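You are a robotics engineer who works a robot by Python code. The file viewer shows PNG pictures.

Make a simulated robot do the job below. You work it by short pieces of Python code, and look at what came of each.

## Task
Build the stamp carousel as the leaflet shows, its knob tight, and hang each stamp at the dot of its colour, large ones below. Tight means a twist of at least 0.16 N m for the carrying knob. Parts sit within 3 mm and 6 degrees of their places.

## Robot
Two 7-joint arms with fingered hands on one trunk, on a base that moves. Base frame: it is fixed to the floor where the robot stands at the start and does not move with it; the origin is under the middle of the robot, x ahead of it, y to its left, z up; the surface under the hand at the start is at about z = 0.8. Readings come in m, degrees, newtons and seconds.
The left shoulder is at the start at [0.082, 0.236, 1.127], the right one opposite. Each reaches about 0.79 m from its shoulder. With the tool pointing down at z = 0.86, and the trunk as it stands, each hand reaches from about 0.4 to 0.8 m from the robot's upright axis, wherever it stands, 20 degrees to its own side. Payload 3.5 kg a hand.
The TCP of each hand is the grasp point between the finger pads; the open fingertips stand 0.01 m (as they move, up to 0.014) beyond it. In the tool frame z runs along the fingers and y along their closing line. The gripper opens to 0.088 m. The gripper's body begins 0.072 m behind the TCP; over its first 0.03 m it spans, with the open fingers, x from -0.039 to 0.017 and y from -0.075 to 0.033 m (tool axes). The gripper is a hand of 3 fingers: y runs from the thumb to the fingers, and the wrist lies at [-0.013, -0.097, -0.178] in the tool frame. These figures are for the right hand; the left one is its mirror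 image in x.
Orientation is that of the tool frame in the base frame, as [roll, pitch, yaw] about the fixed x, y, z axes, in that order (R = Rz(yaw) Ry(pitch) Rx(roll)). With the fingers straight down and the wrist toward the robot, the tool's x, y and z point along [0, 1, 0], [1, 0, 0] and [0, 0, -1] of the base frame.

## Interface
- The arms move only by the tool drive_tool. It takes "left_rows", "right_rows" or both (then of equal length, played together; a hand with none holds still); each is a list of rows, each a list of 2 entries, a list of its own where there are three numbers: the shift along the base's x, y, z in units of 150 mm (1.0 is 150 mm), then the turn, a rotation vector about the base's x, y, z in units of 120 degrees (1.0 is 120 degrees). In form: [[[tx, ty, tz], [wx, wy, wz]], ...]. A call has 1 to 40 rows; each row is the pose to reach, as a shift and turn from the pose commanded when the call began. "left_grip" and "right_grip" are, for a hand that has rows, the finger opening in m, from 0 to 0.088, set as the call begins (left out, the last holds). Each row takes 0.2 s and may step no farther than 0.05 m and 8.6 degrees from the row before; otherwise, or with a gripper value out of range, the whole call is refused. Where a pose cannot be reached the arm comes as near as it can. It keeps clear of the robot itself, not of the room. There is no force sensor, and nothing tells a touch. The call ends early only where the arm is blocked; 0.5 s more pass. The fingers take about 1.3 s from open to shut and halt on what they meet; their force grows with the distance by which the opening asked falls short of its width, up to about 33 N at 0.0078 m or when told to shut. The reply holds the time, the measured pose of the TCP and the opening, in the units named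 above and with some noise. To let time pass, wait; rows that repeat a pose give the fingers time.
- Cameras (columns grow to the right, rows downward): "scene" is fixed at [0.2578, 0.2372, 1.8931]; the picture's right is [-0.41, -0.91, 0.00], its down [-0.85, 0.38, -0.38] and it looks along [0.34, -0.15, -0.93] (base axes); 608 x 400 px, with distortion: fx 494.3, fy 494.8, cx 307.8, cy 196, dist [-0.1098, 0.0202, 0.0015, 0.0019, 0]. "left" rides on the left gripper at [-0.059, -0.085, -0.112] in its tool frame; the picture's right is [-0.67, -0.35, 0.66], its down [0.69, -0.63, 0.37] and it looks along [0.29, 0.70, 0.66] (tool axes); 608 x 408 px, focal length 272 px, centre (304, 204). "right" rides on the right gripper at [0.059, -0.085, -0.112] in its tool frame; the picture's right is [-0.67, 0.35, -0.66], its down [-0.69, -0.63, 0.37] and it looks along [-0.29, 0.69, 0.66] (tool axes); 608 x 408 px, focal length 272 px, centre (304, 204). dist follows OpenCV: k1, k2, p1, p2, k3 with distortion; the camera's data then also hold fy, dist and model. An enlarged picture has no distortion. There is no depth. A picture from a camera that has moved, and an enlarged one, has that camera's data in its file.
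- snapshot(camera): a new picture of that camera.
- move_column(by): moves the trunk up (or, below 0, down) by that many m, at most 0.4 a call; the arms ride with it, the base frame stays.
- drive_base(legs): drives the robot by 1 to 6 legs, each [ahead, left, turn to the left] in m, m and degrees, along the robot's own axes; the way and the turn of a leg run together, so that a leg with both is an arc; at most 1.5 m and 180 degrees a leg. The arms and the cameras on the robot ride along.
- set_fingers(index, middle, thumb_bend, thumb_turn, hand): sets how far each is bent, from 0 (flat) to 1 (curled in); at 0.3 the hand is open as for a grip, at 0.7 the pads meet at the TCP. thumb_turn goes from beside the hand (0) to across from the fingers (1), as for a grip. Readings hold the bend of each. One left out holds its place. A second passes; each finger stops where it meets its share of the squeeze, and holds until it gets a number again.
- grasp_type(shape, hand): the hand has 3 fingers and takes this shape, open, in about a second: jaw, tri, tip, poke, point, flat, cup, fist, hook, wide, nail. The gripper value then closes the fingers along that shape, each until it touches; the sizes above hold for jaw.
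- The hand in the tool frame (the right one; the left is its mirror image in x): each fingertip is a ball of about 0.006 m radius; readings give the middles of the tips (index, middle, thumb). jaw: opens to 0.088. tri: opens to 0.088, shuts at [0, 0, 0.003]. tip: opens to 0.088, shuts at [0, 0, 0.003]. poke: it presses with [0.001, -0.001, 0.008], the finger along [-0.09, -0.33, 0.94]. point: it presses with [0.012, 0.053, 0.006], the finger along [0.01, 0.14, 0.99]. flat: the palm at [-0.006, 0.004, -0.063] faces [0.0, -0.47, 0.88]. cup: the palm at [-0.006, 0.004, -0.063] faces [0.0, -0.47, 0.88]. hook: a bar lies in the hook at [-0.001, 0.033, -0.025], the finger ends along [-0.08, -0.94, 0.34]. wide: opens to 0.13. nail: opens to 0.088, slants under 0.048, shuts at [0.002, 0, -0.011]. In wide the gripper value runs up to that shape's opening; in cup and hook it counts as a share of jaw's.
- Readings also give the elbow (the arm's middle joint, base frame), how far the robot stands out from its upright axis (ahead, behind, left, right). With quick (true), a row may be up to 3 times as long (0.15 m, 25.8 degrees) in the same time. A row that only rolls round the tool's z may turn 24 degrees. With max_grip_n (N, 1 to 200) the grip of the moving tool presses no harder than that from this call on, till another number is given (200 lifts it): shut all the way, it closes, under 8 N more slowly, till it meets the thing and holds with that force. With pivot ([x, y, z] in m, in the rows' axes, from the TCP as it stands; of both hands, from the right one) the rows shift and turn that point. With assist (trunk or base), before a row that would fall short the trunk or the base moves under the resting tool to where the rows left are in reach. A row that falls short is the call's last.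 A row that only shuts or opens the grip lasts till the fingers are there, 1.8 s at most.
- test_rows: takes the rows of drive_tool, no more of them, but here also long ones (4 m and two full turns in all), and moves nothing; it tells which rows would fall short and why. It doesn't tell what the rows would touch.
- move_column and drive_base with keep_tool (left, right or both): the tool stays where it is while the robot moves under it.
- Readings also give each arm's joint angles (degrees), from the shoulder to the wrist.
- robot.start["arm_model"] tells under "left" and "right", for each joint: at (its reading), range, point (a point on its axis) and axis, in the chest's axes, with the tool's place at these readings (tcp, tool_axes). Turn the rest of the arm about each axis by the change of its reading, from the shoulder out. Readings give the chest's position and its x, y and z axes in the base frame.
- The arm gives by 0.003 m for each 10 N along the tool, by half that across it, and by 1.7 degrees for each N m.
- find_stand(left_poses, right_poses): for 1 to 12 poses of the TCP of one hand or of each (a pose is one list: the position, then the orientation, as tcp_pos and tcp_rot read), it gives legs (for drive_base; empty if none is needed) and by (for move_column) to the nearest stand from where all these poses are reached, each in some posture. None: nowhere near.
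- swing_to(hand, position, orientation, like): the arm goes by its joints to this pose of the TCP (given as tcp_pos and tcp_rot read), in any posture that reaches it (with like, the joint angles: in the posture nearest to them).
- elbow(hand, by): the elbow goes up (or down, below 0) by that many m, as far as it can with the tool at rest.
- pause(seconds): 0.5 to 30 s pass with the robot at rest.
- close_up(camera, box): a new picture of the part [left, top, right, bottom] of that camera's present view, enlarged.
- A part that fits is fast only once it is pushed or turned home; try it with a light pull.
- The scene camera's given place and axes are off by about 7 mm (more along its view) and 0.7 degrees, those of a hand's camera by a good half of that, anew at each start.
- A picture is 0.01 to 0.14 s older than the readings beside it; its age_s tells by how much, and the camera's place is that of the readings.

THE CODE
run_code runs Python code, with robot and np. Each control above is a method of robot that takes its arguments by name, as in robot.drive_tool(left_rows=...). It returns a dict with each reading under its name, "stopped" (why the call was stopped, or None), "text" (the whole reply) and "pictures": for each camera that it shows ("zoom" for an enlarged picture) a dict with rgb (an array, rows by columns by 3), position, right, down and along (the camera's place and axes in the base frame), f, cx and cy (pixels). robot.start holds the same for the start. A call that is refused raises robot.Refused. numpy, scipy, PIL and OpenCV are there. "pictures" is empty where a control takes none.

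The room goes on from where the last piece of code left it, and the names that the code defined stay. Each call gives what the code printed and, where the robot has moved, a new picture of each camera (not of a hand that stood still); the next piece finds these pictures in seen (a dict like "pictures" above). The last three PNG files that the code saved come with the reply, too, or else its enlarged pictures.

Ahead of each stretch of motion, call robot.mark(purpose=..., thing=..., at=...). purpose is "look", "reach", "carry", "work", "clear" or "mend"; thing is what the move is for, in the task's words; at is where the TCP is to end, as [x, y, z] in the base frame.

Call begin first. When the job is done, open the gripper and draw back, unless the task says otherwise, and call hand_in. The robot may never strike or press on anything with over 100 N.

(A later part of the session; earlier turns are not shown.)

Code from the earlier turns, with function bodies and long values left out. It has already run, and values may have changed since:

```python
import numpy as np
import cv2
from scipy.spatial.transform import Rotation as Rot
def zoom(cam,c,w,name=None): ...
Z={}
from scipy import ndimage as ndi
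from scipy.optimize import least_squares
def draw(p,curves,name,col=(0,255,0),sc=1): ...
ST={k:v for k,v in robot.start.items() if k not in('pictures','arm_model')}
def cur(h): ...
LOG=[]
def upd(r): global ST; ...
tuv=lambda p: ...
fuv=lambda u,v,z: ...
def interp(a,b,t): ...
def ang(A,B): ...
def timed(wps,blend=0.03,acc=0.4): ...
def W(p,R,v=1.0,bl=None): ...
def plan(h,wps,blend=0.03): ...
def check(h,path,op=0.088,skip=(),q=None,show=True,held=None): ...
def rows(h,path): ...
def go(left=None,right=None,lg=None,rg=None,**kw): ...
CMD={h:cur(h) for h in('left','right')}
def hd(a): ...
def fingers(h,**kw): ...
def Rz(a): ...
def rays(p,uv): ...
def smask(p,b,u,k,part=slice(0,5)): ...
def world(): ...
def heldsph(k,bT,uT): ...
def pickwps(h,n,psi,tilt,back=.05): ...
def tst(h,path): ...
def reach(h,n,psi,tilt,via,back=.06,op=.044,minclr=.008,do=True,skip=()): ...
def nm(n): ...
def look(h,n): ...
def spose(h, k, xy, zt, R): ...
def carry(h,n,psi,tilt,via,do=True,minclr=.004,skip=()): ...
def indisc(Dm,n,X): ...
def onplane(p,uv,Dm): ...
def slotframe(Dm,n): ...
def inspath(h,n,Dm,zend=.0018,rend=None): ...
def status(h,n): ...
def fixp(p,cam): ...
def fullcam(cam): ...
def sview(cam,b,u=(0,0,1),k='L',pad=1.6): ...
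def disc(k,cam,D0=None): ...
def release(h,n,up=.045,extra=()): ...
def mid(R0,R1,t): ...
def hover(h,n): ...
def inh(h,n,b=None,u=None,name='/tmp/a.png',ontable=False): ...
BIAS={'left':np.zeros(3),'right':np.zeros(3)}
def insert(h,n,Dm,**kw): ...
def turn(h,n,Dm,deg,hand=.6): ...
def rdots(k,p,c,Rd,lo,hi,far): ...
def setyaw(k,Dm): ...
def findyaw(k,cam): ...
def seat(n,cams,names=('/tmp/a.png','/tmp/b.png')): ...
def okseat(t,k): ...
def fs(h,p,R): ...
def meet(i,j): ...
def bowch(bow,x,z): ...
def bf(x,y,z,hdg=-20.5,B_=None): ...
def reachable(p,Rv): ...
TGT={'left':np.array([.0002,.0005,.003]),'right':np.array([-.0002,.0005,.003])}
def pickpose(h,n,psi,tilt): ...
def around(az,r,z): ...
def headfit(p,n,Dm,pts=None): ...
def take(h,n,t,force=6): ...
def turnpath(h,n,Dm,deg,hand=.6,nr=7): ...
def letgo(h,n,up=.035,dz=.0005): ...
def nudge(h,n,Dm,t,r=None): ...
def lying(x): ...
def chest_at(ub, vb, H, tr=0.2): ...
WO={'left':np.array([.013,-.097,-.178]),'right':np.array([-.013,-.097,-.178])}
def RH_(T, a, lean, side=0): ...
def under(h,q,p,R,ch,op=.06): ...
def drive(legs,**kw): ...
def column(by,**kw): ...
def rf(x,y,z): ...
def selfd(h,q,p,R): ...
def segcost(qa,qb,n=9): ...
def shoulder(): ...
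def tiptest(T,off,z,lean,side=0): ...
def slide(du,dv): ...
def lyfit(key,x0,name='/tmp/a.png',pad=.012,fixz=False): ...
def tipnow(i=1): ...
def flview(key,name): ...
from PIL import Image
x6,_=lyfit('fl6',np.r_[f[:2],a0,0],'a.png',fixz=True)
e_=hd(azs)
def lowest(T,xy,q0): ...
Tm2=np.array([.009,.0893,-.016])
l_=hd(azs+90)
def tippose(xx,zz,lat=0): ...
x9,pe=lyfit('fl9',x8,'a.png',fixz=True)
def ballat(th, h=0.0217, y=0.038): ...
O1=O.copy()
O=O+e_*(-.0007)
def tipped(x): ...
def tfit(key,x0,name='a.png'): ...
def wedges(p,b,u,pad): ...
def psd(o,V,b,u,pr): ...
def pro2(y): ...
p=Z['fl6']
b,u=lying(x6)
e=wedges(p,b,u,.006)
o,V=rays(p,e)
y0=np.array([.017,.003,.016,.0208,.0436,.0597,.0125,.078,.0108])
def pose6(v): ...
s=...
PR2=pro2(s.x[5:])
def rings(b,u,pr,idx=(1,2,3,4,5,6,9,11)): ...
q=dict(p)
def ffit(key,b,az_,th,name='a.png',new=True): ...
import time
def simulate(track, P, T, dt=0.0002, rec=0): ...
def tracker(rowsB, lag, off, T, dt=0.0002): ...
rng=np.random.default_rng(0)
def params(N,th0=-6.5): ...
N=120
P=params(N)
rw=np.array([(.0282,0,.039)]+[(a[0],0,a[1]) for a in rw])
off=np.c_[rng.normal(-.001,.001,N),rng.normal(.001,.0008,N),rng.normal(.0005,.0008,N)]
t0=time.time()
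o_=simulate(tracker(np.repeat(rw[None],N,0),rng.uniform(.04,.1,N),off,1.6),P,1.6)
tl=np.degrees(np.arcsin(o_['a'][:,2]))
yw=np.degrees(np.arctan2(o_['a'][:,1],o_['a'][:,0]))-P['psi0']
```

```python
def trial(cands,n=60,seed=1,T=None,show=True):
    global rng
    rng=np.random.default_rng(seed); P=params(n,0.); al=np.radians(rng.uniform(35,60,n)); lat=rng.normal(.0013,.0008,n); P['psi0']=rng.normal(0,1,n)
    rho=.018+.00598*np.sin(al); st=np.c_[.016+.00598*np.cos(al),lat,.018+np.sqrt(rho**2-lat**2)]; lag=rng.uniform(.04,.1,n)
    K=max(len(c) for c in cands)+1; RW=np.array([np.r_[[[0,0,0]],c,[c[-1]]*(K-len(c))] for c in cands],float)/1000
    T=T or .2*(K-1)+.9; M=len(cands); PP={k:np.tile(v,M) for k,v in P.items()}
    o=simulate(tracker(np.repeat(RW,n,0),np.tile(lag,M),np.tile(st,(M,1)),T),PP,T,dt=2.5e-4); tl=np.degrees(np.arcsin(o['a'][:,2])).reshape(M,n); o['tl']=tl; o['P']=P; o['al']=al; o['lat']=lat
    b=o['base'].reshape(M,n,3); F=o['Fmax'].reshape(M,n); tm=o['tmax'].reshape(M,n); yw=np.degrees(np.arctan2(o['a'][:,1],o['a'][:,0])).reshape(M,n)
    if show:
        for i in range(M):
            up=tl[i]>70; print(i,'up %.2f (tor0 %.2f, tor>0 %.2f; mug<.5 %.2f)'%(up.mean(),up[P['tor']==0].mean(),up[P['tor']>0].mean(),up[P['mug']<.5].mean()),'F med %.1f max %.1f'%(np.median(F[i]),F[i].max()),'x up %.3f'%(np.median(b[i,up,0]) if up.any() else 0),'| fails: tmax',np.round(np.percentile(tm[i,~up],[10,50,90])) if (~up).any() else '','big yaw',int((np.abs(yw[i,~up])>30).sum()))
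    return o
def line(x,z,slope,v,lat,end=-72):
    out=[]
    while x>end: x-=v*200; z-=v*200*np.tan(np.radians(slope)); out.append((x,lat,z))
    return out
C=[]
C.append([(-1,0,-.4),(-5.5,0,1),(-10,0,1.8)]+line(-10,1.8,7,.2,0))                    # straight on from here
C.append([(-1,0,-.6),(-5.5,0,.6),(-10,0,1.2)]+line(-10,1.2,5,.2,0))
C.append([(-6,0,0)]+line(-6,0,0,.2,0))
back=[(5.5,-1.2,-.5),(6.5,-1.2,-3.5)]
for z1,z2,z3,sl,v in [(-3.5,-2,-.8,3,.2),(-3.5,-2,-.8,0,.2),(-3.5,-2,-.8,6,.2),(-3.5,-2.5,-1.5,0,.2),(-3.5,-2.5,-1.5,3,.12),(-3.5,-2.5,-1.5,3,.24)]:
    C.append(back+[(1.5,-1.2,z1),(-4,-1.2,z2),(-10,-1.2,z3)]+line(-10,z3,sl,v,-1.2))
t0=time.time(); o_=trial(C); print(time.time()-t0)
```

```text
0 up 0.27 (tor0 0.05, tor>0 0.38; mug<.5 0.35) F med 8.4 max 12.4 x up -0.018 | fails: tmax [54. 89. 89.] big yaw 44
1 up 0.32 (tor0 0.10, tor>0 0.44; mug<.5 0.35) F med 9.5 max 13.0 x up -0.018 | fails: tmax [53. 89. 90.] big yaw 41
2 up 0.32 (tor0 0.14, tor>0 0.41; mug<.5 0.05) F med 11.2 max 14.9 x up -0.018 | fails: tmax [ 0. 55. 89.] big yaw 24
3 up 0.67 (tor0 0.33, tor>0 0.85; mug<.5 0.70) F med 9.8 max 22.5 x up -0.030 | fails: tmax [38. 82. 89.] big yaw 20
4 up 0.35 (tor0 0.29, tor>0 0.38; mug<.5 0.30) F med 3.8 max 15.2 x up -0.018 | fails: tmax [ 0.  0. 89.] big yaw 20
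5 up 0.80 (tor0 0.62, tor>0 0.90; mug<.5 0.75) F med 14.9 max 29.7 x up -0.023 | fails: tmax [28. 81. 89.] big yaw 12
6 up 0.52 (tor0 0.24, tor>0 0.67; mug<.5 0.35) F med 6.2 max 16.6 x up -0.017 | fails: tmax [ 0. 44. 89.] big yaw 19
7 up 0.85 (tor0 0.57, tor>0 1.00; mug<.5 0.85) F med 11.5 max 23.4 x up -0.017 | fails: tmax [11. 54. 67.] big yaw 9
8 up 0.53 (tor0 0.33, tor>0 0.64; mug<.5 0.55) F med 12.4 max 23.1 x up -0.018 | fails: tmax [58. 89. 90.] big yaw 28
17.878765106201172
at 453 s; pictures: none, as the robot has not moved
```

```python
def params(N,th0=-6.5):
    return dict(muf=rng.uniform(.8,1.8,N),mug=rng.uniform(.42,.68,N),hc=rng.uniform(.025,.029,N),th0=np.full(N,th0),psi0=rng.normal(0,2,N),klat=rng.uniform(600,2500,N),tor=rng.choice([0,.001,.003,.005],N,p=[.15,.2,.3,.35]),cone=rng.choice([1e-5,.0048],N),kp=rng.uniform(8e3,2e4,N))
def mk(y):
    zb=y[0]; xs=np.array([0,-1,-2,-3,-4,-5,-6.]); x=1.0-np.cumsum(np.r_[0,np.abs(y[1:7])]); z=np.r_[zb,y[7:13]]; lat=y[13]
    return [(5.5,lat,-.5),(6.5,lat,zb)]+[(a,lat,b) for a,b in zip(x,z)]
mu=np.array([-3.8, 6,6,12,16,16,16, -2.7,-1.7,-1.5,-2.8,-4.5,-5.5, -1.3]); sg=np.array([.5, 2,2,4,5,5,5, .6,.6,.7,1,1.5,1.5, .2])
def cem(its,M=28,n=40):
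    global mu,sg
    for it in range(its):
        r2=np.random.default_rng(100+len(HIST)); Y=mu+sg*r2.normal(size=(M,len(mu))); Y[0]=mu; Y[:,0]=np.maximum(Y[:,0],-4.3)
        o=trial([mk(y) for y in Y],n=n,seed=len(HIST),show=False,T=2.7); F=o['Fmax'].reshape(M,n); up=(o['tl']>72); sc=up.mean(1)-.012*np.maximum(F-8,0).mean(1)
        el=Y[np.argsort(-sc)[:7]]; mu=el.mean(0); sg=.6*sg+.4*el.std(0)*1.2; HIST.append((sc[0],sc.max())); print('mean %.2f up %.2f F %.1f best %.2f'%(sc[0],up[0].mean(),np.median(F[0]),sc.max()),np.round(mu,1))
HIST=[]; t0=time.time(); cem(3); print(time.time()-t0)
```

```text
mean 0.89 up 0.95 F 11.3 best 0.90 [-3.7  6.6  5.6 12.2 18.4 16.7 18.5 -2.8 -1.6 -1.4 -3.4 -4.9 -5.1 -1.4]
mean 0.89 up 0.95 F 13.1 best 0.92 [-3.5  7.7  4.  10.3 18.9 16.7 21.6 -2.9 -1.5 -1.1 -3.5 -5.  -5.7 -1.3]
mean 0.89 up 0.95 F 11.8 best 0.92 [-3.8  7.2  2.7 10.8 22.9 14.5 21.5 -3.1 -1.9 -1.2 -3.6 -4.5 -6.3 -1.3]
107.15176129341125
at 453 s; pictures: none, as the robot has not moved
```

```python
lt=-1.3; bk=[(5.5,lt,-.5),(6.5,lt,-3.8),(1,lt,-3.8)]
C=[bk+[(-5.5,lt,-2.8),(-10.5,lt,-1.6),(-22,lt,-1.3),(-41,lt,-3.4),(-56,lt,-4.6),(-62,lt,-4.6)],
   bk+[(-5.5,lt,-2.6),(-10.5,lt,-1.2),(-20,lt,-.7),(-35,lt,-2.2),(-50,lt,-4.6),(-62,lt,-5)],
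   bk+[(-5.5,lt,-2.6),(-10.5,lt,-1.3),(-18,lt,-.7),(-29,lt,-1.4),(-41,lt,-3.8),(-53,lt,-6),(-62,lt,-6)],
   bk+[(-5.5,lt,-2.8),(-11,lt,-1.6),(-26,lt,-1.2),(-46,lt,-4),(-62,lt,-5.5)]]
t0=time.time(); o_=trial(C,n=300,seed=77); print(time.time()-t0)
azs=0.6; e_=hd(azs); l_=hd(azs+90)
x,R=CMD['left']; tipc=x+R@Tm2; O=tipc-e_*.02; O[2]=O1[2]; zc=tipc[2]-O[2]; print(zc)
def relpath(c): return [tippose(.02+a/1000,zc+z/1000,l/1000) for a,l,z in c]
for c in C:
    pa=relpath(c); print(robot.test_rows(left_rows=rows('left',pa))['text'].split('\n')[0][:200])
Q,_,_=check('left',relpath(C[0]),show=False); print(np.round(Q))
```

```text
0 up 0.79 (tor0 0.48, tor>0 0.85; mug<.5 0.58) F med 12.9 max 34.1 x up -0.018 | fails: tmax [26. 66. 69.] big yaw 22
1 up 0.83 (tor0 0.37, tor>0 0.92; mug<.5 0.66) F med 10.4 max 33.6 x up -0.022 | fails: tmax [30. 55. 69.] big yaw 27
2 up 0.83 (tor0 0.37, tor>0 0.92; mug<.5 0.65) F med 11.4 max 41.6 x up -0.024 | fails: tmax [26. 59. 71.] big yaw 32
3 up 0.75 (tor0 0.46, tor>0 0.80; mug<.5 0.55) F med 12.6 max 37.5 x up -0.017 | fails: tmax [32. 63. 69.] big yaw 22
40.517045974731445
0.04015104275036716
left hand would fall short: row 9 (row 9: the arm would meet the robot's body; short by 0.006 m and 0.0 degrees; no clear posture reaches the last pose from here; with assist the robot looks for a pla
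left hand would fall short: row 9 (row 9: the arm would meet the robot's body; short by 0.006 m and 0.0 degrees; no clear posture reaches the last pose from here; with assist the robot looks for a pla
left hand would fall short: row 10 (row 10: the arm would meet the robot's body; short by 0.005 m and 0.0 degrees; no clear posture reaches the last pose from here; with assist the robot looks for a p
left hand would fall short: row 8 (row 8: the arm would meet the robot's body; short by 0.005 m and 0.0 degrees; no clear posture reaches the last pose from here; with assist the robot looks for a pla
[[ 26.  13. -10.  16.  54. -17.  53.]
 [ 28.  12.  -9.  11.  61. -15.  43.]
 [ 28.  12. -10.  11.  62. -15.  43.]
 [ 28.  12. -10.  11.  61. -15.  44.]
 [ 25.  12. -12.  20.  50. -18.  60.]
 [ 23.  12. -13.  23.  46. -20.  65.]
 [ 24.  11. -13.  23.  46. -19.  65.]
 [ 24.  10. -13.  23.  46. -20.  65.]
 [ 24.  10. -13.  24.  45. -20.  66.]]
at 453 s; pictures: scene
```

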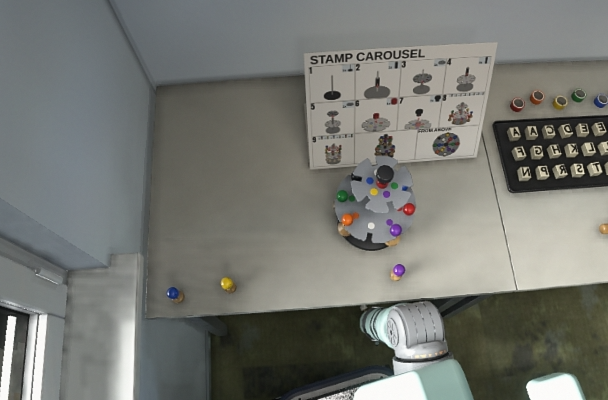

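```python
cc=bk+[(-5.5,lt,-2.6),(-10.5,lt,-1.2),(-20,lt,-.7),(-35,lt,-2.2),(-50,lt,-4.6),(-55,lt,-4.8)]
o_=trial([cc],n=400,seed=5); tl=o_['tl'][0]; ok=o_['P']['tor']>0
print('tor>0: standing %.2f leaning %.2f lying %.2f'%((tl[ok]>80).mean(),((tl[ok]<=80)&(tl[ok]>45)).mean(),(tl[ok]<=45).mean()))
pa=relpath(cc); pa.append(pa[-1])
if tst('left',pa) and (tl[ok]<=45).mean()<.08:
    robot.mark(purpose='mend',thing='large white stamp',at=[float(a) for a in pa[-1][0]])
    r=go(left=pa); t=tipnow(); print('tip',(t-O)@e_,(t-O)@l_,t[2]-O[2],ST['left_fingertips'][1])
    z=zoom('left',(250,160),260); Image.fromarray((255*np.clip(z['rgb']/255*1.8,0,1)).astype(np.uint8)).save('a.png')
```

```text
0 up 0.56 (tor0 0.46, tor>0 0.58; mug<.5 0.45) F med 10.6 max 34.5 x up -0.017 | fails: tmax [50. 63. 68.] big yaw 23
tor>0: standing 0.49 leaning 0.51 lying 0.00
   every row is in reach
left t 455.4 at [ 0.2634 -0.0448  0.0793] err mm [ 1.4  0.9 -4.1] deg [ 0.01 -1.11  0.2 ] open 0.0877 q [22.8, 9.3, -10.2, 25.4, 38.0, -20.3, 70.0]
tip -0.04804013669310964 -0.005604651269706426 0.03227306117864731 [-0.0014, 0.0801, -0.0074]
at 455 s; pictures: scene, left, a.png
```

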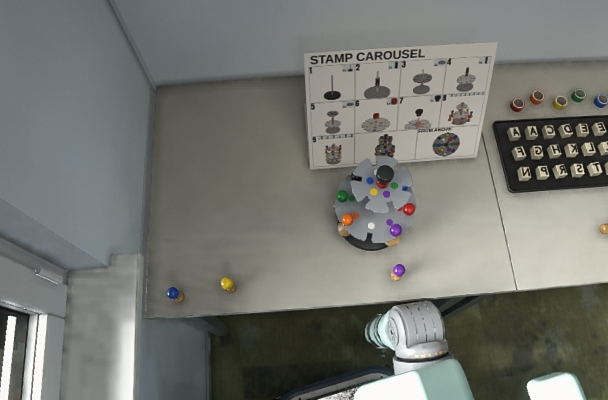

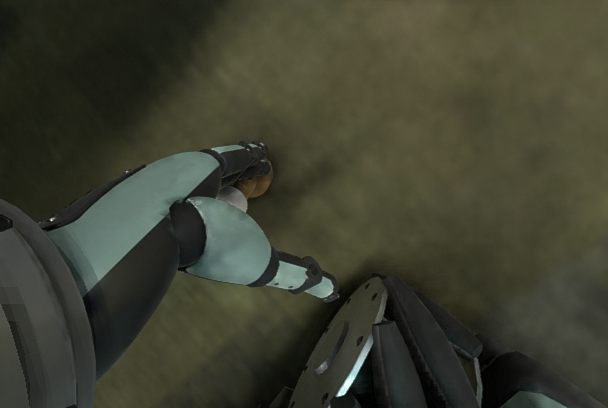

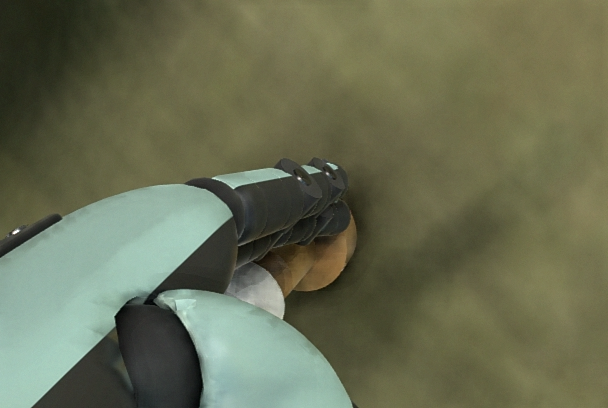

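```python
print(r['text'])
z=fixp(zoom('left',(245,175),110),'left'); Z['fl11']=z
g=(255*np.clip(z['rgb']/255*2.2,0,1)**.8).astype(np.uint8); g=cv2.resize(g,None,fx=2,fy=2,interpolation=cv2.INTER_CUBIC)
for a in range(0,608,50): cv2.line(g,(2*a,0),(2*a,8),(255,255,0),1); cv2.putText(g,str(a),(2*a+2,20),0,.4,(255,255,0))
for a in range(0,408,50): cv2.line(g,(0,2*a),(8,2*a),(255,255,0),1); cv2.putText(g,str(a),(10,2*a+4),0,.4,(255,255,0))
Image.fromarray(g).save('a.png')
s=robot.snapshot(camera='left'); print(s['text'][:600])
z2=zoom('scene',(385,325),110); Image.fromarray(z2['rgb']).save('z.png')
```

```text
t: 455.4
left_tcp_pos: [0.2634, -0.0448, 0.0793]
left_tcp_rot: [-138.6, -0.3, 70.5]
left_opening: 0.0877
left_shape: fingers
left_bend: [0.0, 0.07, 0.2, 1.0]
left_fingertips: [[-0.0107, 0.0795, -0.0192], [-0.0014, 0.0801, -0.0074], [0.0011, -0.0191, 0.0045]]
left_joint angles: [22.8, 9.3, -10.2, 25.4, 38.0, -20.3, 70.0]
left_elbow: [0.31, 0.0047, 0.5621]
right_tcp_pos: [-0.1014, -0.3378, 0.9869]
right_tcp_rot: [-179.9, -34.9, 2.5]
right_opening: 0.0393
right_shape: jaw
right_bend: [0.52, 0.52, 0.52, 1.0]
right_fingertips: [[0.0049, 0.0245, 0.0032], [-0.0088, 0.026, 0.0026], [-0.0007, -0.0264, 0.0032]]
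right_joint angles: [142.5, 83.7, -67.6, 113.0, -93.6, 76.2, -129.9]
right_elbow: [-0.4343, -0.0929, 1.0124]
left joints allow a turn about the tool's z of: [0.0, -20.0]
trunk travel left (down, up): [0.0, 0.454]
robot x, y, heading: [0.0593, 0.192, -98.3]
stands out: [0.609, 0.262, 0.335, 0.513]
chest position: [0.0409, 0.0661, 0.8829]
chest axes: [[-0.1213, -0.8469, -0.5178], [0.9899, -0.1417, -0.0002], [-0.0732, -0.5126, 0.8555]]
taken
at 456 s; pictures: a.png, z.png
```

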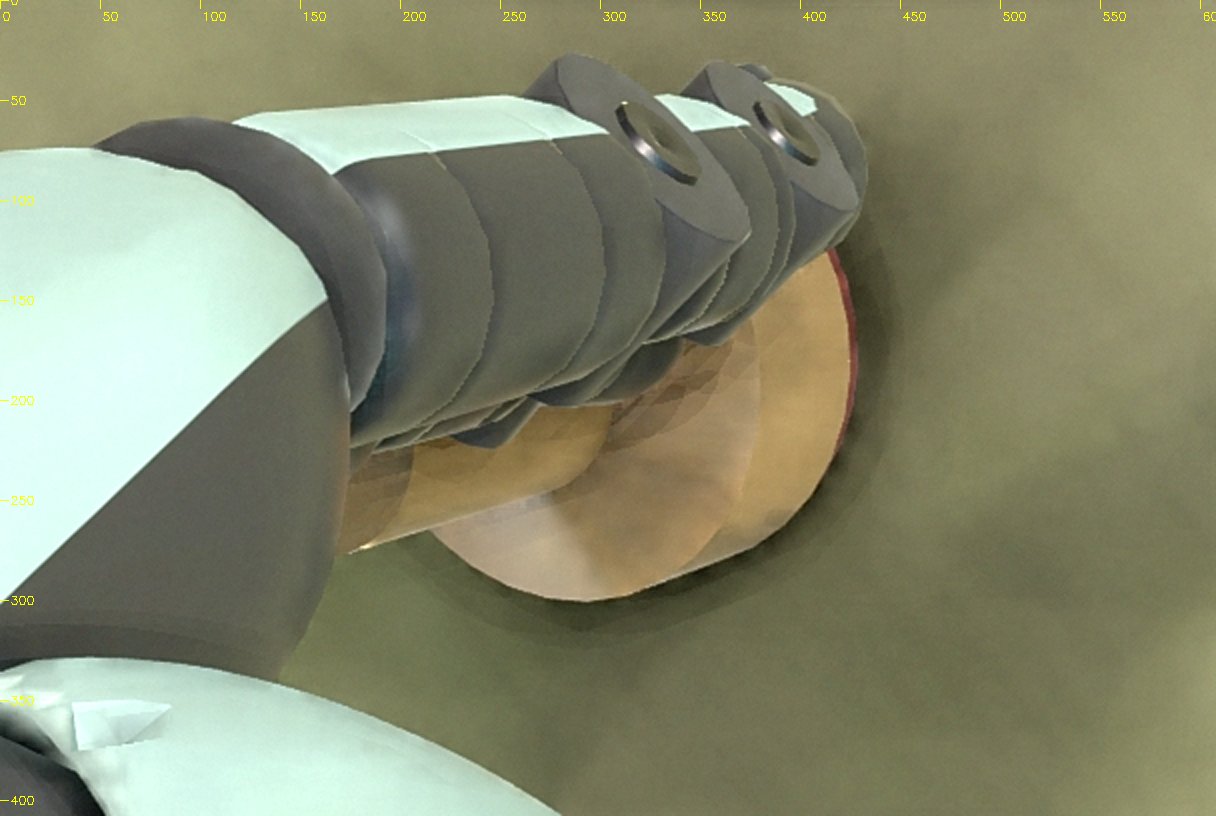

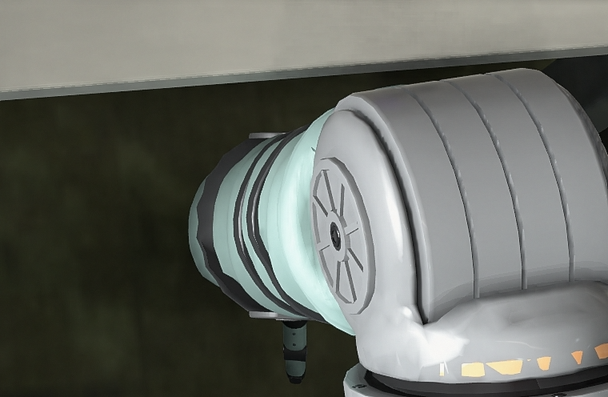

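```python
r=upd(robot.pause(seconds=.5)); x,R=cur('left'); print(r['t'],np.round((x-CMD['left'][0])*1000,1),ang(R,CMD['left'][1]),ST['left_fingertips'],ST['left_joint angles'])
p=fixp(zoom('left',(235,175),130),'left'); Z['fl12']=p
def upfit(key,b0,name='a.png',free=False,zf=None):
    p=Z[key]; v=np.r_[b0,0,0]
    def ps(y): u=np.array([y[3],y[4],1.]); return y[:3],u/np.linalg.norm(u)
    for it,fs in enumerate((3,1,.3,.2)):
        b,u=ps(v); e=wedges(p,b,u,.015 if it<2 else .004); o,V=rays(p,e)
        s=least_squares(lambda y:np.r_[psd(o,V,*ps(y),PR2)*1000,np.repeat([(y[2]-b0[2])*300,y[3]*(.3 if free else 60),y[4]*(.3 if free else 60)],10)],v,x_scale=[.001]*3+[.02,.02],loss='cauchy',f_scale=fs); v=s.x
    b,u=ps(v); q=dict(p); q['rgb']=(255*np.clip(p['rgb']/255*2,0,1)).astype(np.uint8)
    for a in e: cv2.circle(q['rgb'],(int(a[0]),int(a[1])),0,(255,0,255),-1)
    x,R=cur('left'); draw(q,rings(b,u,PR2)+[(x+R@np.array(t))[None] for t in ST['left_fingertips']],name,sc=2); print('base',np.round(tuv(b),4),'axis',np.round(tuv(u),3),'inl %.2f'%np.mean(np.abs(s.fun[:len(e)])<.25),len(e),'tip rel',np.round(tuv(tipnow()-b),4)); return b,u
bs,us=upfit('fl12',np.r_[(O-e_*.02)[:2],-.0015],free=True)
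```

```text
456.8 [ 0.9 -0.3 -1.4] 0.32802573020920894 [[-0.0094, 0.0788, -0.0187], [0.0084, 0.0891, -0.0158], [0.001, -0.0204, 0.0049]] [22.4, 9.7, -10.5, 26.1, 41.9, -20.9, 67.0]
base [ 0.3486  0.064  -0.0015] axis [-0.325  0.464  0.824] inl 0.26 122 tip rel [-0.0092 -0.0082  0.0354]
at 457 s; pictures: scene, a.png
```

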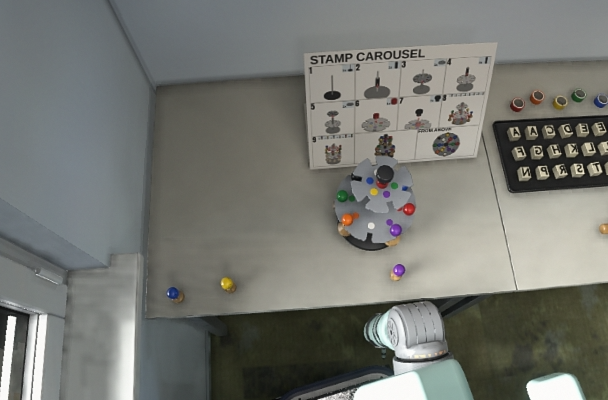

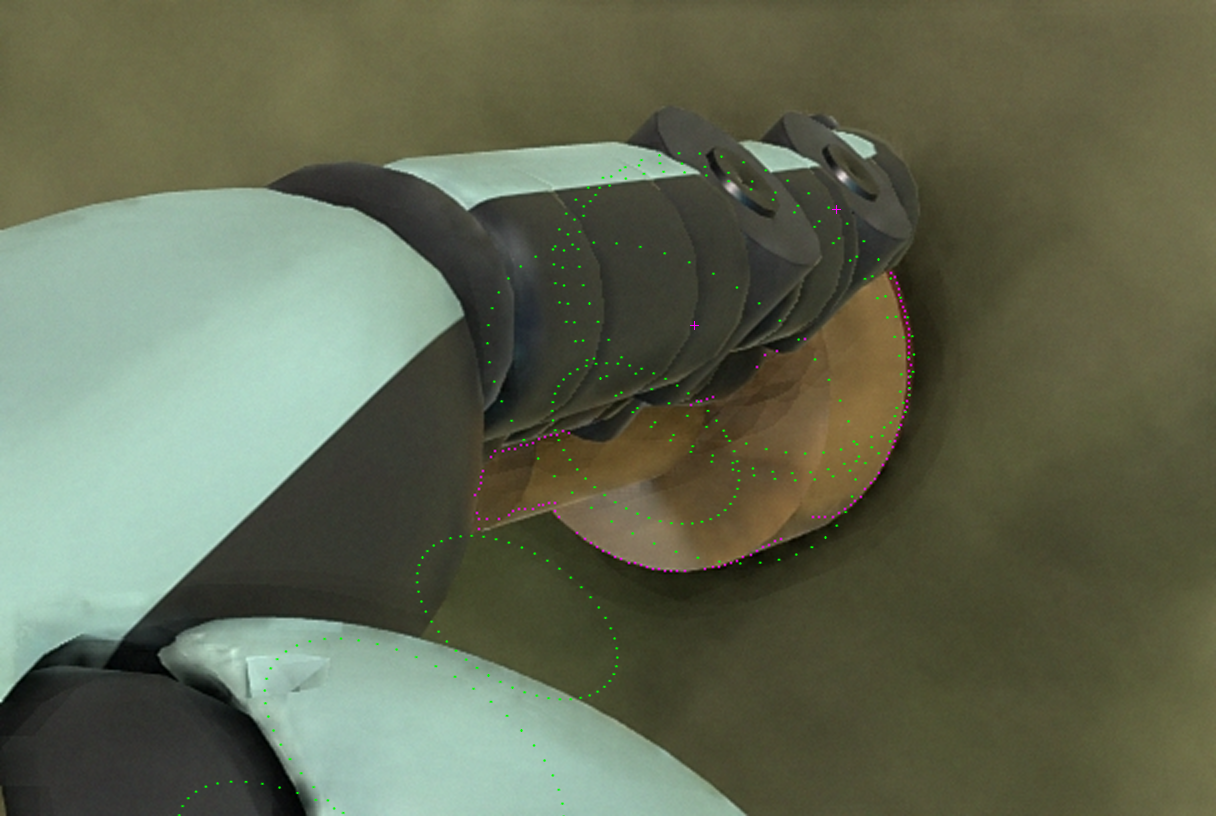

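```python
p=Z['fl12']
e=np.array([(893,273),(905,310),(912,360),(905,420),(885,468),(858,503),(830,525),(790,541),(750,558),(700,570),(660,570),(610,555),(575,532),(556,512),(545,513),(490,529)])/2
o,V=rays(p,e)
def ps(y): u=np.array([y[3],y[4],1.]); return y[:3],u/np.linalg.norm(u)
for wt in (1000,.01):
    s=least_squares(lambda y:np.r_[psd(o,V,*ps(y),PR2)*1000,(y[2]+.0015)*300,y[3]*wt,y[4]*wt],np.r_[(O-e_*.02)[:2],-.0015,0,0],x_scale=[.001]*3+[.02,.02]); b,u=ps(s.x)
    print('base',np.round(tuv(b),4),'axis',np.round(tuv(u),3),np.round(s.fun[:len(e)],2),'tips rel',[np.round(tuv(tipnow(i)-b),4) for i in range(3)])
    if wt>1: bs=b.copy()
q=dict(p); q['rgb']=(255*np.clip(p['rgb']/255*2,0,1)).astype(np.uint8); draw(q,rings(bs,np.array([0,0,1.]),PR2)+[tipnow(i)[None] for i in range(3)],'a.png',sc=2)
print(np.round(tuv(shoulder()),4)); print(TGT,BIAS)
```

```text
base [ 0.3453  0.0676 -0.0016] axis [-0.  0.  1.] [ 0.23 -0.02 -0.07 -0.1  -0.   -0.02 -0.15 -0.47  0.1   0.17  0.2   0.07 -0.09 -0.33  0.35  0.22] tips rel [array([-0.0115, -0.0297,  0.0445]), array([-0.006 , -0.0118,  0.0354]), array([-0.101 , -0.02  ,  0.0937])]
base [ 0.3454  0.0676 -0.0011] axis [-0.013 -0.029  1.   ] [ 0.27 -0.   -0.06 -0.05  0.02  0.01 -0.08 -0.44  0.13  0.25  0.27  0.13 -0.11 -0.35  0.3  -0.12] tips rel [array([-0.0116, -0.0297,  0.0441]), array([-0.0061, -0.0119,  0.035 ]), array([-0.101 , -0.0201,  0.0932])]
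[0.2568 0.0705 0.8685]
{'left': array([0.0002, 0.0005, 0.003 ]), 'right': array([-0.0002,  0.0005,  0.003 ])} {'left': array([0., 0., 0.]), 'right': array([0., 0., 0.])}
at 457 s; pictures: a.png
```

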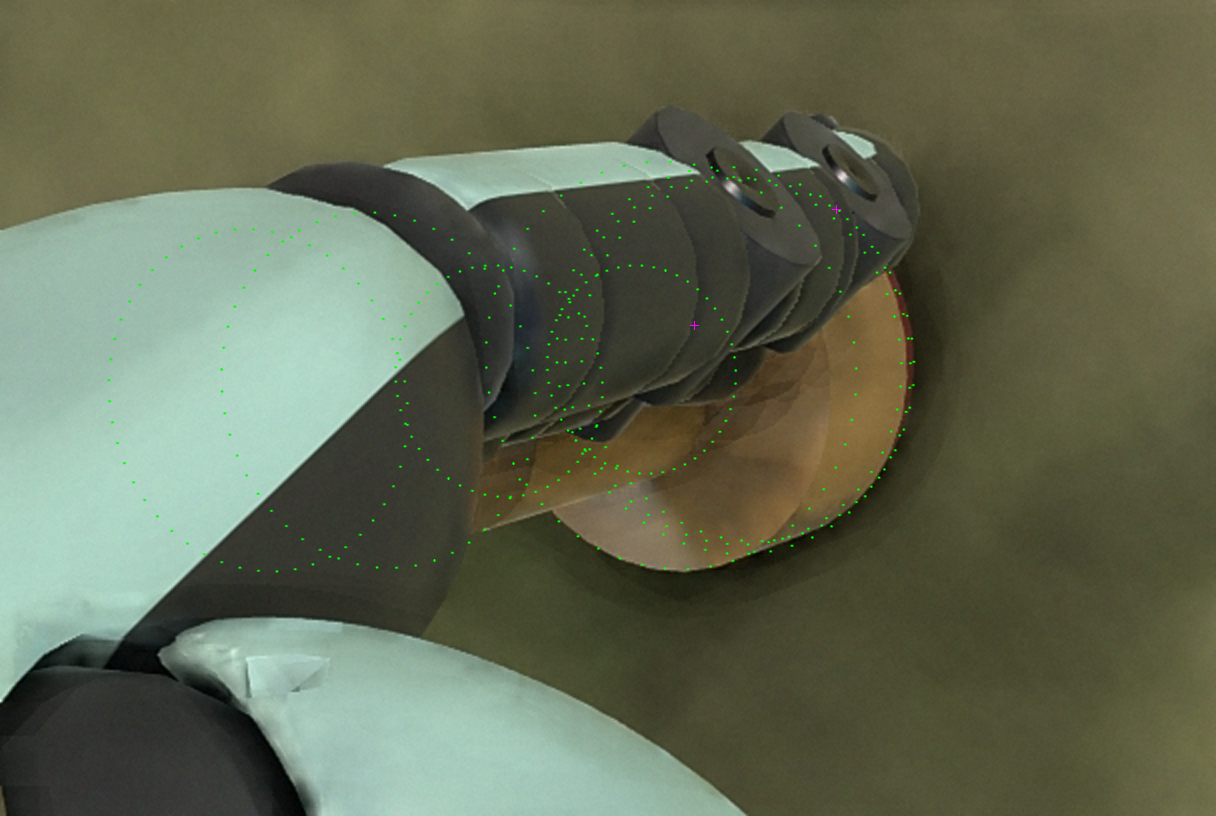

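```python
sh=shoulder(); x,R=CMD['left']; bs[2]=0
Tt=np.array([.001,.002,.003]); azp=-20.
def pinchpose(Tt,b,zt,gap=.002,extra=0):
    tip=b+hd(azp)*(-.0178-gap)+[0,0,zt]; d=tip-sh; lean=np.degrees(np.arctan2(d@hd(azp),-d[2]))
    Rn=RH_(Tt,azp,lean+extra); return tip-Rn@Tt,Rn
pp,Rp=pinchpose(Tt,bs,.069,extra=3); print('closing line',np.round(tuv(Rp[:,1]),3),'x',np.round(tuv(Rp[:,0]),3))
w1=x+fuv(.001,-.011,.002); w2=w1+fuv(.003,-.004,.045); hov=pp+[0,0,.055]
path=[(x+fuv(0,-.005,.001),R),(w1,R)]+timed([(w1,R,1),W(w2,R,.5),W(hov+fuv(-.03,-.012,.008),Rp,.6),W(hov,Rp,.6)],.015)
def tipclear(path,tips,b):
    m=9
    for (p0,R0),(p1,R1) in zip([CMD['left']]+path[:-1],path):
        for f in np.linspace(0,1,5):
            pp_,RR_=interp((p0,R0),(p1,R1),f)[:2]
            for t in tips:
                for s_ in (0,.015,.03):
                    c=pp_+RR_@(np.array(t)-s_*np.array([0,.88,.47]))-b; r_=np.hypot(*c[:2]); d=np.hypot(max(r_-.0127,0),max(.0608-c[2],c[2]-.078,0))-(.006 if s_==0 else .008); m=min(m,d)
        print(round(m,4),end=' '); m=9
    print()
tipclear(path,ST['left_fingertips'][:2],bs)
if tst('left',path):
    robot.mark(purpose='mend',thing='large white stamp',at=[float(a) for a in hov])
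    r=go(left=path)
    z=zoom('left',(290,190),300); Image.fromarray((255*np.clip(z['rgb']/255*1.8,0,1)).astype(np.uint8)).save('a.png')
```

```text
closing line [ 0.935  0.015 -0.354] x [0.007 0.998 0.06 ]
0.0003 0.0035 0.0055 0.0055 0.006 0.0077 0.0127 0.0206 0.0299 0.0411 0.0518 
   left hand would fall short: row 1, 2, 3 (row 1: the arm would meet the robot's body; short by 0.004 m and 0.0 degrees; another posture of the arm reaches the last pose; with assist the robot looks for a place from which the rows are in reach)
at 457 s; pictures: scene
```

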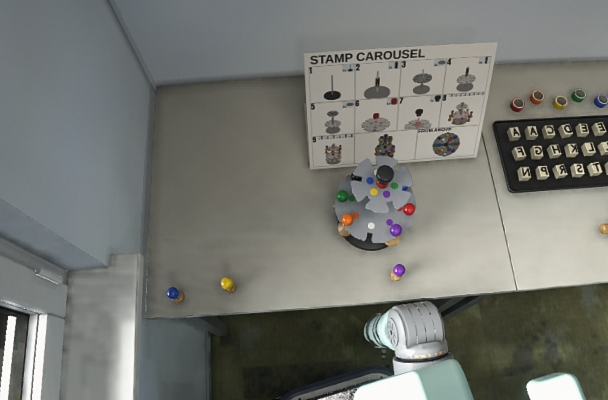

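```python
tipc=x+R@Tm2
for name,yaw,roll,du,dz in [('yaw',-8,0,.002,.002),('yaw+',-10,0,.004,.003),('roll',0,-4,.002,.002),('both',-6,-3,.003,.002),('pitch',-6,-3,.003,.004)]:
    Rn=Rot.from_rotvec(hd(azp)*np.radians(roll)).as_matrix()@Rz(yaw)@R
    if name=='pitch': Rn=Rot.from_rotvec(hd(azp+90)*np.radians(4)).as_matrix()@Rn
    w1=tipc+fuv(du,-.011,dz)-Rn@Tm2; w2=w1+fuv(.006,-.003,.045)
    path=[interp((x,R),(w1,Rn),.5)[:2],(w1,Rn)]+timed([(w1,Rn,1),W(w2,Rn,.5),W(hov+fuv(-.03,-.008,.008),Rp,.6),W(hov,Rp,.6)],.015)
    print(name,np.round(tuv(w1-x),4)); tipclear(path,ST['left_fingertips'][:2],bs); tst('left',path)
```

```text
yaw [ 0.0014 -0.0002  0.002 ]
0.0003 0.0025 0.0041 0.0041 0.0047 0.0074 0.0128 0.0205 0.0295 0.04 0.0514 
   every row is in reach
yaw+ [0.0035 0.0025 0.003 ]
0.0003 0.0016 0.0031 0.0031 0.0045 0.0086 0.0139 0.0214 0.0299 0.0398 0.0513 
   every row is in reach
roll [ 0.002  -0.0076  0.0025]
0.0003 0.0025 0.0038 0.0038 0.0044 0.0072 0.0125 0.0203 0.0294 0.04 0.0514 
   every row is in reach
both [ 0.0024 -0.0004  0.002 ]
0.0003 0.0018 0.0032 0.0032 0.0039 0.0075 0.0128 0.0206 0.0295 0.04 0.0514 
   every row is in reach
pitch [ 0.006  -0.0004  0.0093]
0.0003 0.0011 0.0028 0.0028 0.0041 0.0082 0.0121 0.0178 0.0247 0.0322 0.041 0.0515 
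   every row is in reach
at 457 s; pictures: scene
```

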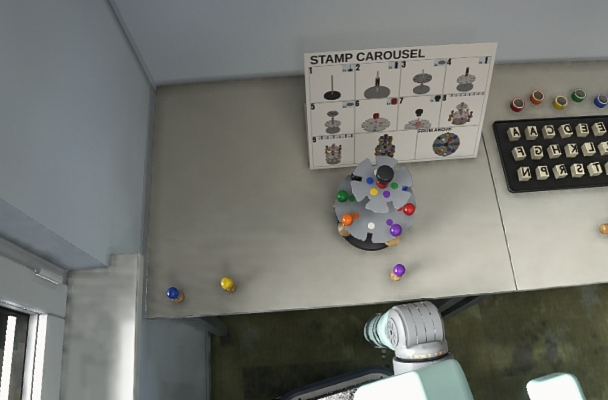

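```python
Rn=Rz(-10)@R; w1=tipc+fuv(.001,-.0138,.002)-Rn@Tm2; w2=w1+fuv(.004,-.002,.045)
path=[interp((x,R),(w1,Rn),f)[:2] for f in (.3,.65,1)]+timed([(w1,Rn,1),W(w2,Rn,.6),W(hov+fuv(-.03,-.006,.008),Rp,.7),W(hov,Rp,.7)],.015)
tipclear(path,ST['left_fingertips'][:2],bs)
if tst('left',path):
    robot.mark(purpose='mend',thing='large white stamp',at=[float(a) for a in hov])
    r=go(left=path)
    z=zoom('left',(320,220),300); Image.fromarray((255*np.clip(z['rgb']/255*1.8,0,1)).astype(np.uint8)).save('a.png')
```

```text
0.0003 0.0021 0.005 0.0068 0.0068 0.0061 0.0093 0.0162 0.0263 0.0383 0.051 
   every row is in reach
left t 459.3 at [ 0.3287 -0.0497  0.1273] err mm [ 0.9 -1.  -0.1] deg [ 0.04  0.15 -0.01] open 0.0894 q [5.7, 12.5, -12.9, 61.0, -5.4, -46.2, 121.9]
at 459 s; pictures: scene, left, a.png
```

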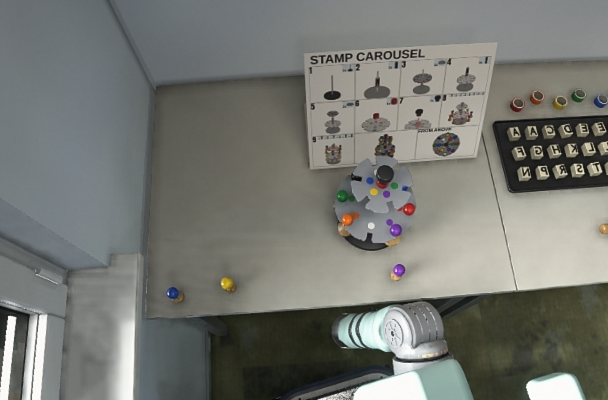

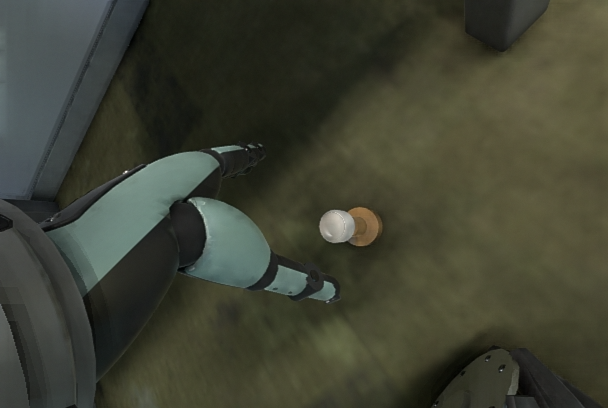

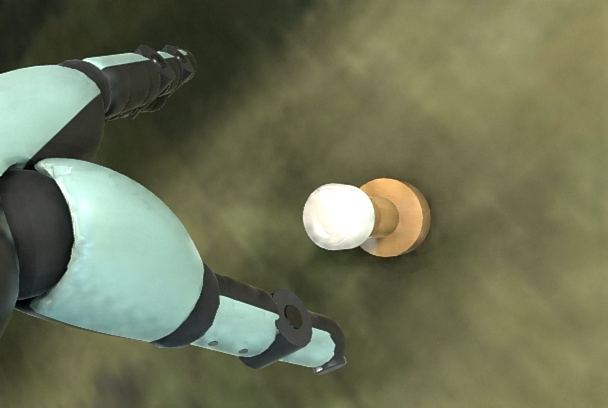

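```python
Z['fl13']=sview('left',bs,(0,0,1),'L',1.7); b13,u13=upfit('fl13',np.r_[bs[:2],-.001],name='b.png')
for l in LOG:
    if l.get('left_shape')=='fingers': print(l['t'],l['left_bend'],l['left_fingertips'][2])
r=fingers('left',index=.28,middle=.28,thumb_bend=.8)
print(np.round(np.linalg.norm(np.array(ST['left_fingertips'])-WO['left'],axis=1),4))
```

```text
base [ 0.3454  0.064  -0.0015] axis [-0.001 -0.003  1.   ] inl 0.72 200 tip rel [0.0694 0.0105 0.1123]
32.1 [0.47, 0.47, 0.86, 1.0] [-0.0065, 0.0126, -0.0094]
33.4 [0.62, 0.65, 0.55, 1.0] [0.0004, -0.0272, 0.0027]
34.8 [0.62, 0.65, 0.55, 1.0] [0.0004, -0.028, 0.0034]
36.7 [0.62, 0.66, 0.55, 1.0] [0.0004, -0.028, 0.0034]
38.0 [0.54, 0.62, 0.68, 1.0] [-0.0049, 0.0077, -0.0086]
39.4 [0.56, 0.59, 0.7, 1.0] [-0.0051, 0.0113, -0.0104]
41.1 [0.51, 0.62, 0.75, 1.0] [-0.0078, 0.016, -0.0132]
43.3 [0.58, 0.71, 1.0, 0.39] [-0.0179, 0.0307, -0.0323]
45.4 [0.48, 0.71, 1.0, 0.43] [-0.0193, 0.0292, -0.0305]
84.9 [0.49, 0.57, 0.56, 1.0] [-0.0013, -0.0207, 0.0023]
86.5 [0.56, 0.63, 0.56, 1.0] [-0.0013, -0.0207, 0.0023]
87.2 [0.65, 0.65, 0.56, 1.0] [-0.0013, -0.0207, 0.0023]
88.8 [0.68, 0.68, 0.67, 1.0] [-0.0021, -0.0049, 0.0018]
89.6 [0.68, 0.68, 0.66, 1.0] [-0.0021, -0.0049, 0.0018]
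91.4 [0.67, 0.68, 0.66, 1.0] [-0.0021, -0.0063, 0.0011]
92.9 [0.67, 0.68, 0.66, 1.0] [-0.0021, -0.0063, 0.0011]
94.4 [0.67, 0.68, 0.66, 1.0] [-0.0021, -0.0063, 0.0011]
98.5 [0.66, 0.68, 0.66, 1.0] [-0.0021, -0.0063, 0.0011]
99.7 [0.66, 0.68, 0.66, 1.0] [-0.0021, -0.0063, 0.0011]
101.6 [0.66, 0.68, 0.66, 1.0] [-0.0021, -0.0063, 0.0011]
103.8 [0.67, 0.69, 0.66, 1.0] [-0.0018, -0.0056, 0.0014]
105.1 [0.68, 0.7, 0.66, 1.0] [-0.0021, -0.0063, 0.0009]
136.9 [0.69, 0.65, 0.61, 1.0] [0.0006, -0.0169, 0.0032]
138.4 [0.71, 0.65, 0.61, 1.0] [0.0006, -0.0169, 0.0032]
139.7 [0.64, 0.68, 0.74, 1.0] [-0.0029, -0.0019, -0.0004]
140.5 [0.64, 0.68, 0.67, 1.0] [-0.0029, -0.0019, -0.0004]
141.8 [0.64, 0.69, 0.68, 1.0] [-0.0031, -0.0025, -0.0002]
143.0 [0.64, 0.69, 0.68, 1.0] [-0.0031, -0.0025, -0.0002]
147.4 [0.64, 0.69, 0.68, 1.0] [-0.0031, -0.0025, -0.0002]
148.4 [0.64, 0.69, 0.68, 1.0] [-0.0031, -0.0025, -0.0002]
150.3 [0.67, 0.69, 0.67, 0.99] [-0.0052, -0.0049, 0.0005]
151.7 [0.65, 0.68, 0.67, 1.0] [-0.0031, -0.0041, 0.0018]
153.4 [0.65, 0.69, 0.67, 1.0] [-0.0031, -0.0041, 0.0018]
155.2 [0.65, 0.69, 0.67, 1.0] [-0.0031, -0.0041, 0.0018]
156.4 [0.65, 0.69, 0.67, 1.0] [-0.0031, -0.0041, 0.0018]
157.8 [0.65, 0.69, 0.67, 1.0] [-0.0031, -0.0041, 0.0018]
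426.9 [0.0, 0.0, 0.7, 0.03] [-0.0508, 0.0382, -0.0397]
432.5 [0.0, 0.0, 0.33, 0.31] [-0.067, -0.0149, -0.02]
433.2 [0.0, 0.0, 0.33, 0.49] [-0.0551, -0.0423, -0.0126]
435.4 [0.0, 0.0, 0.32, 1.0] [-0.0003, -0.0449, 0.0033]
436.5 [0.0, 0.0, 0.32, 1.0] [-0.0003, -0.0449, 0.0033]
437.9 [0.0, 0.0, 0.32, 1.0] [0.0001, -0.0455, 0.0016]
438.9 [0.0, 0.0, 0.33, 1.0] [0.0019, -0.0186, 0.0047]
439.9 [0.0, 0.0, 0.32, 1.0] [0.0012, -0.0196, 0.0047]
441.1 [0.0, 0.0, 0.32, 1.0] [0.0018, -0.0206, 0.0046]
442.0 [0.0, 0.02, 0.33, 1.0] [0.0013, -0.0199, 0.0056]
443.2 [0.0, 0.0, 0.16, 1.0] [0.002, -0.0189, 0.005]
449.3 [0.0, 0.0, 0.32, 1.0] [0.0004, -0.0199, 0.0045]
450.2 [0.0, 0.0, 0.32, 1.0] [0.0004, -0.0199, 0.0045]
451.3 [0.0, 0.0, 0.32, 1.0] [0.0004, -0.0199, 0.0045]
452.8 [0.0, 0.0, 0.32, 1.0] [0.0004, -0.0199, 0.0045]
455.4 [0.0, 0.07, 0.2, 1.0] [0.0011, -0.0191, 0.0045]
456.8 [0.0, 0.01, 0.33, 1.0] [0.001, -0.0204, 0.0049]
459.3 [0.0, 0.01, 0.33, 1.0] [0.001, -0.0204, 0.0049]
460.6 [0.3, 0.28, 0.81, 1.0] [[-0.0051, 0.0485, 0.0028], [0.0085, 0.0523, 0.0027], [-0.0029, 0.0059, -0.003]] 0.0277
[0.2328 0.2344 0.2036]
at 461 s; pictures: scene, left, b.png
```

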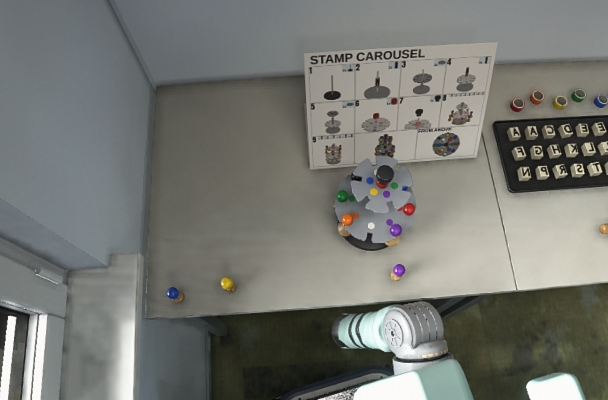

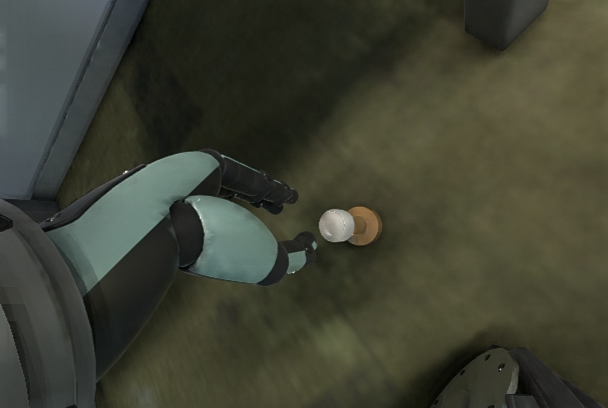

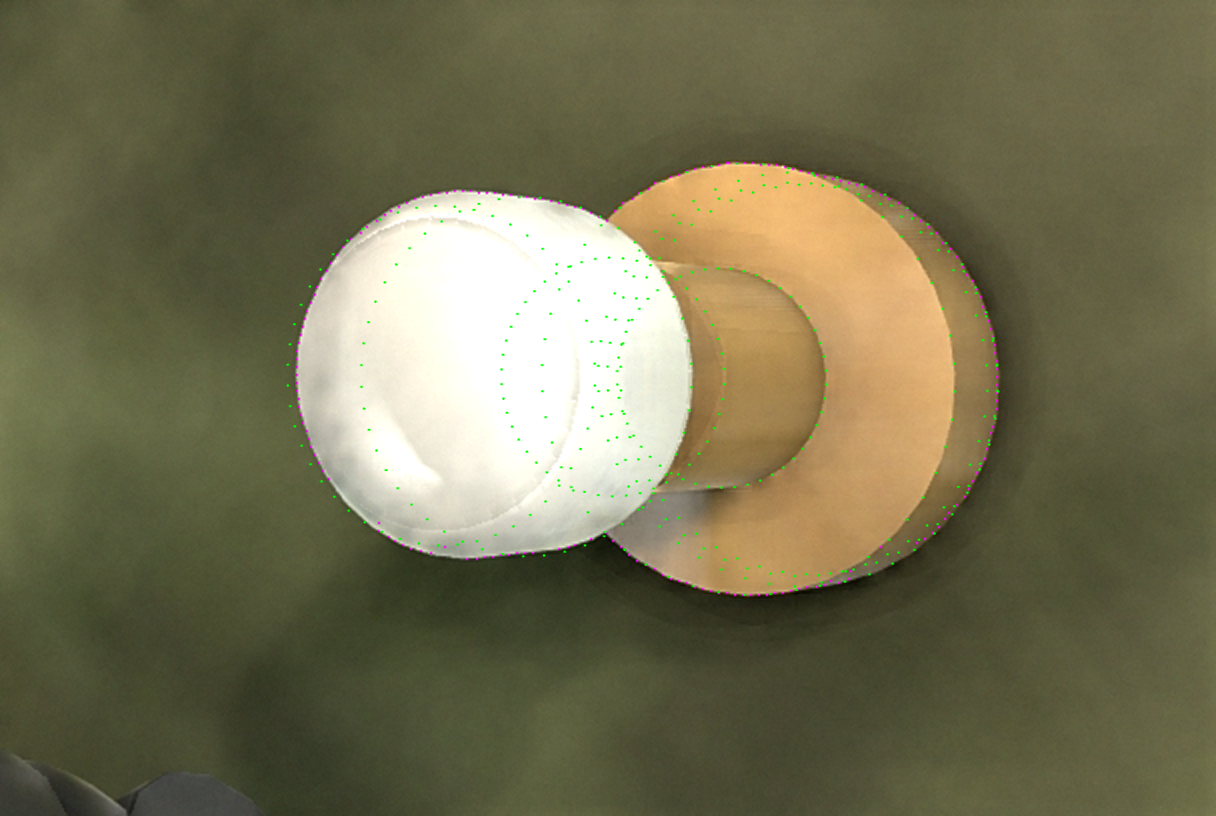

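```python
r=fingers('left',thumb_bend=.67)
Tt=np.array(ST['left_fingertips'][2]); print(np.linalg.norm(Tt-WO['left']))
bs=np.r_[b13[:2]-(cur('left')[0]-CMD['left'][0])[:2]*.5,0]; sh=np.r_[shoulder()[:2],.868]
def pinchpose(Tt,b,zt,gap=.002,extra=0):
    tip=b+hd(azp)*(-.018-gap)+[0,0,zt]; d=tip-sh; lean=np.degrees(np.arctan2(d@hd(azp),-d[2]))
    Rn=RH_(Tt,azp,lean+extra); p=tip-Rn@Tt; c=Rn.T@(b+[0,0,zt-.007]-p); p=p+hd(azp+90)*(c[0]-.0005)
    return p,Rn
for ex in (0,2,4,6):
    pp,Rp=pinchpose(Tt,bs,.071,extra=ex); print(ex,'wrist dist %.4f'%np.linalg.norm(pp+Rp@WO['left']-sh),'finger z %.4f'%(pp+Rp@[0,Tt[1]+.0365,.003])[2],robot.test_rows(left_rows=rows('left',[(pp,Rp)]))['text'].split('\n')[0][:100])
```

```text
461.5 [0.3, 0.28, 0.67, 1.0] [[-0.005, 0.049, 0.0031], [0.0085, 0.0523, 0.0027], [-0.0003, -0.0098, 0.0021]] 0.0439
0.2005411179783338
0 wrist dist 0.5994 finger z 0.0572 every row is in reach
2 wrist dist 0.5996 finger z 0.0584 every row is in reach
4 wrist dist 0.6001 finger z 0.0596 left hand would fall short: row 1 (row 1: the arm is stretched; short by 0.003 m and 0.0 degrees; no
6 wrist dist 0.6009 finger z 0.0608 left hand would fall short: row 1 (row 1: the arm is stretched; short by 0.004 m and 0.0 degrees; no
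at 462 s; pictures: scene, left
```

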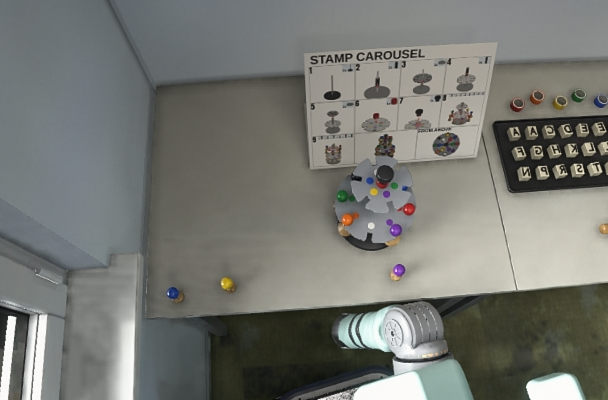

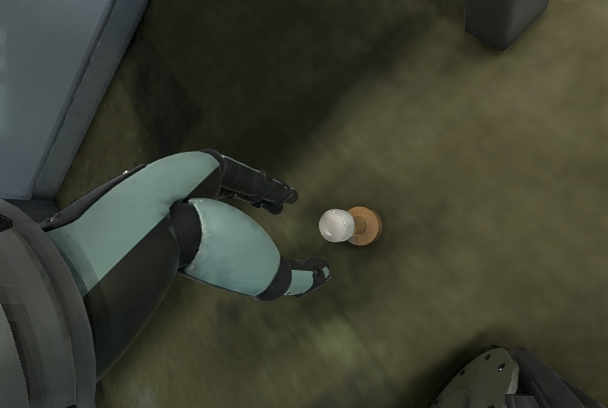

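```python
pp,Rp=pinchpose(Tt,bs,.0728,gap=.002,extra=0.5)
path=plan('left',[W(pp+[0,0,.022]-hd(azp)*.002,Rp,.6),W(pp,Rp,.25)],.008); path.append(path[-1])
if tst('left',path):
    robot.mark(purpose='mend',thing='large white stamp',at=[float(a) for a in pp])
    r=go(left=path,max_grip_n=5)
    Z['fl14']=sview('left',bs,(0,0,1),'L',1.7); b14,u14=upfit('fl14',np.r_[bs[:2],-.001],name='b.png')
    x,R=cur('left'); print('tips rel',[np.round(tuv(tipnow(i)-b14),4) for i in range(3)],'head in tool',np.round(R.T@(b14+[0,0,.067]-x),4),ST['left_fingertips'])
```

```text
every row is in reach
left t 463.9 at [ 0.3386 -0.0562  0.0712] err mm [ 2.1 -1.2 -0.2] deg [-0.14 -0.18  0.3 ] open 0.0454 q [28.1, 9.0, -16.2, 13.7, -29.2, -21.2, 140.9]
base [ 0.3463  0.064  -0.0018] axis [-0.002 -0.006  1.   ] inl 0.88 229 tip rel [0.0393 0.0087 0.053 ]
tips rel [array([ 0.0373, -0.0045,  0.0534]), array([0.0393, 0.0087, 0.053 ]), array([-0.0188, -0.0014,  0.0744])] head in tool [0.0007 0.0104 0.0026] [[-0.0046, 0.05, 0.0022], [0.0085, 0.0523, 0.0027], [-0.0003, -0.0098, 0.0021]]
at 464 s; pictures: scene, left, b.png
```

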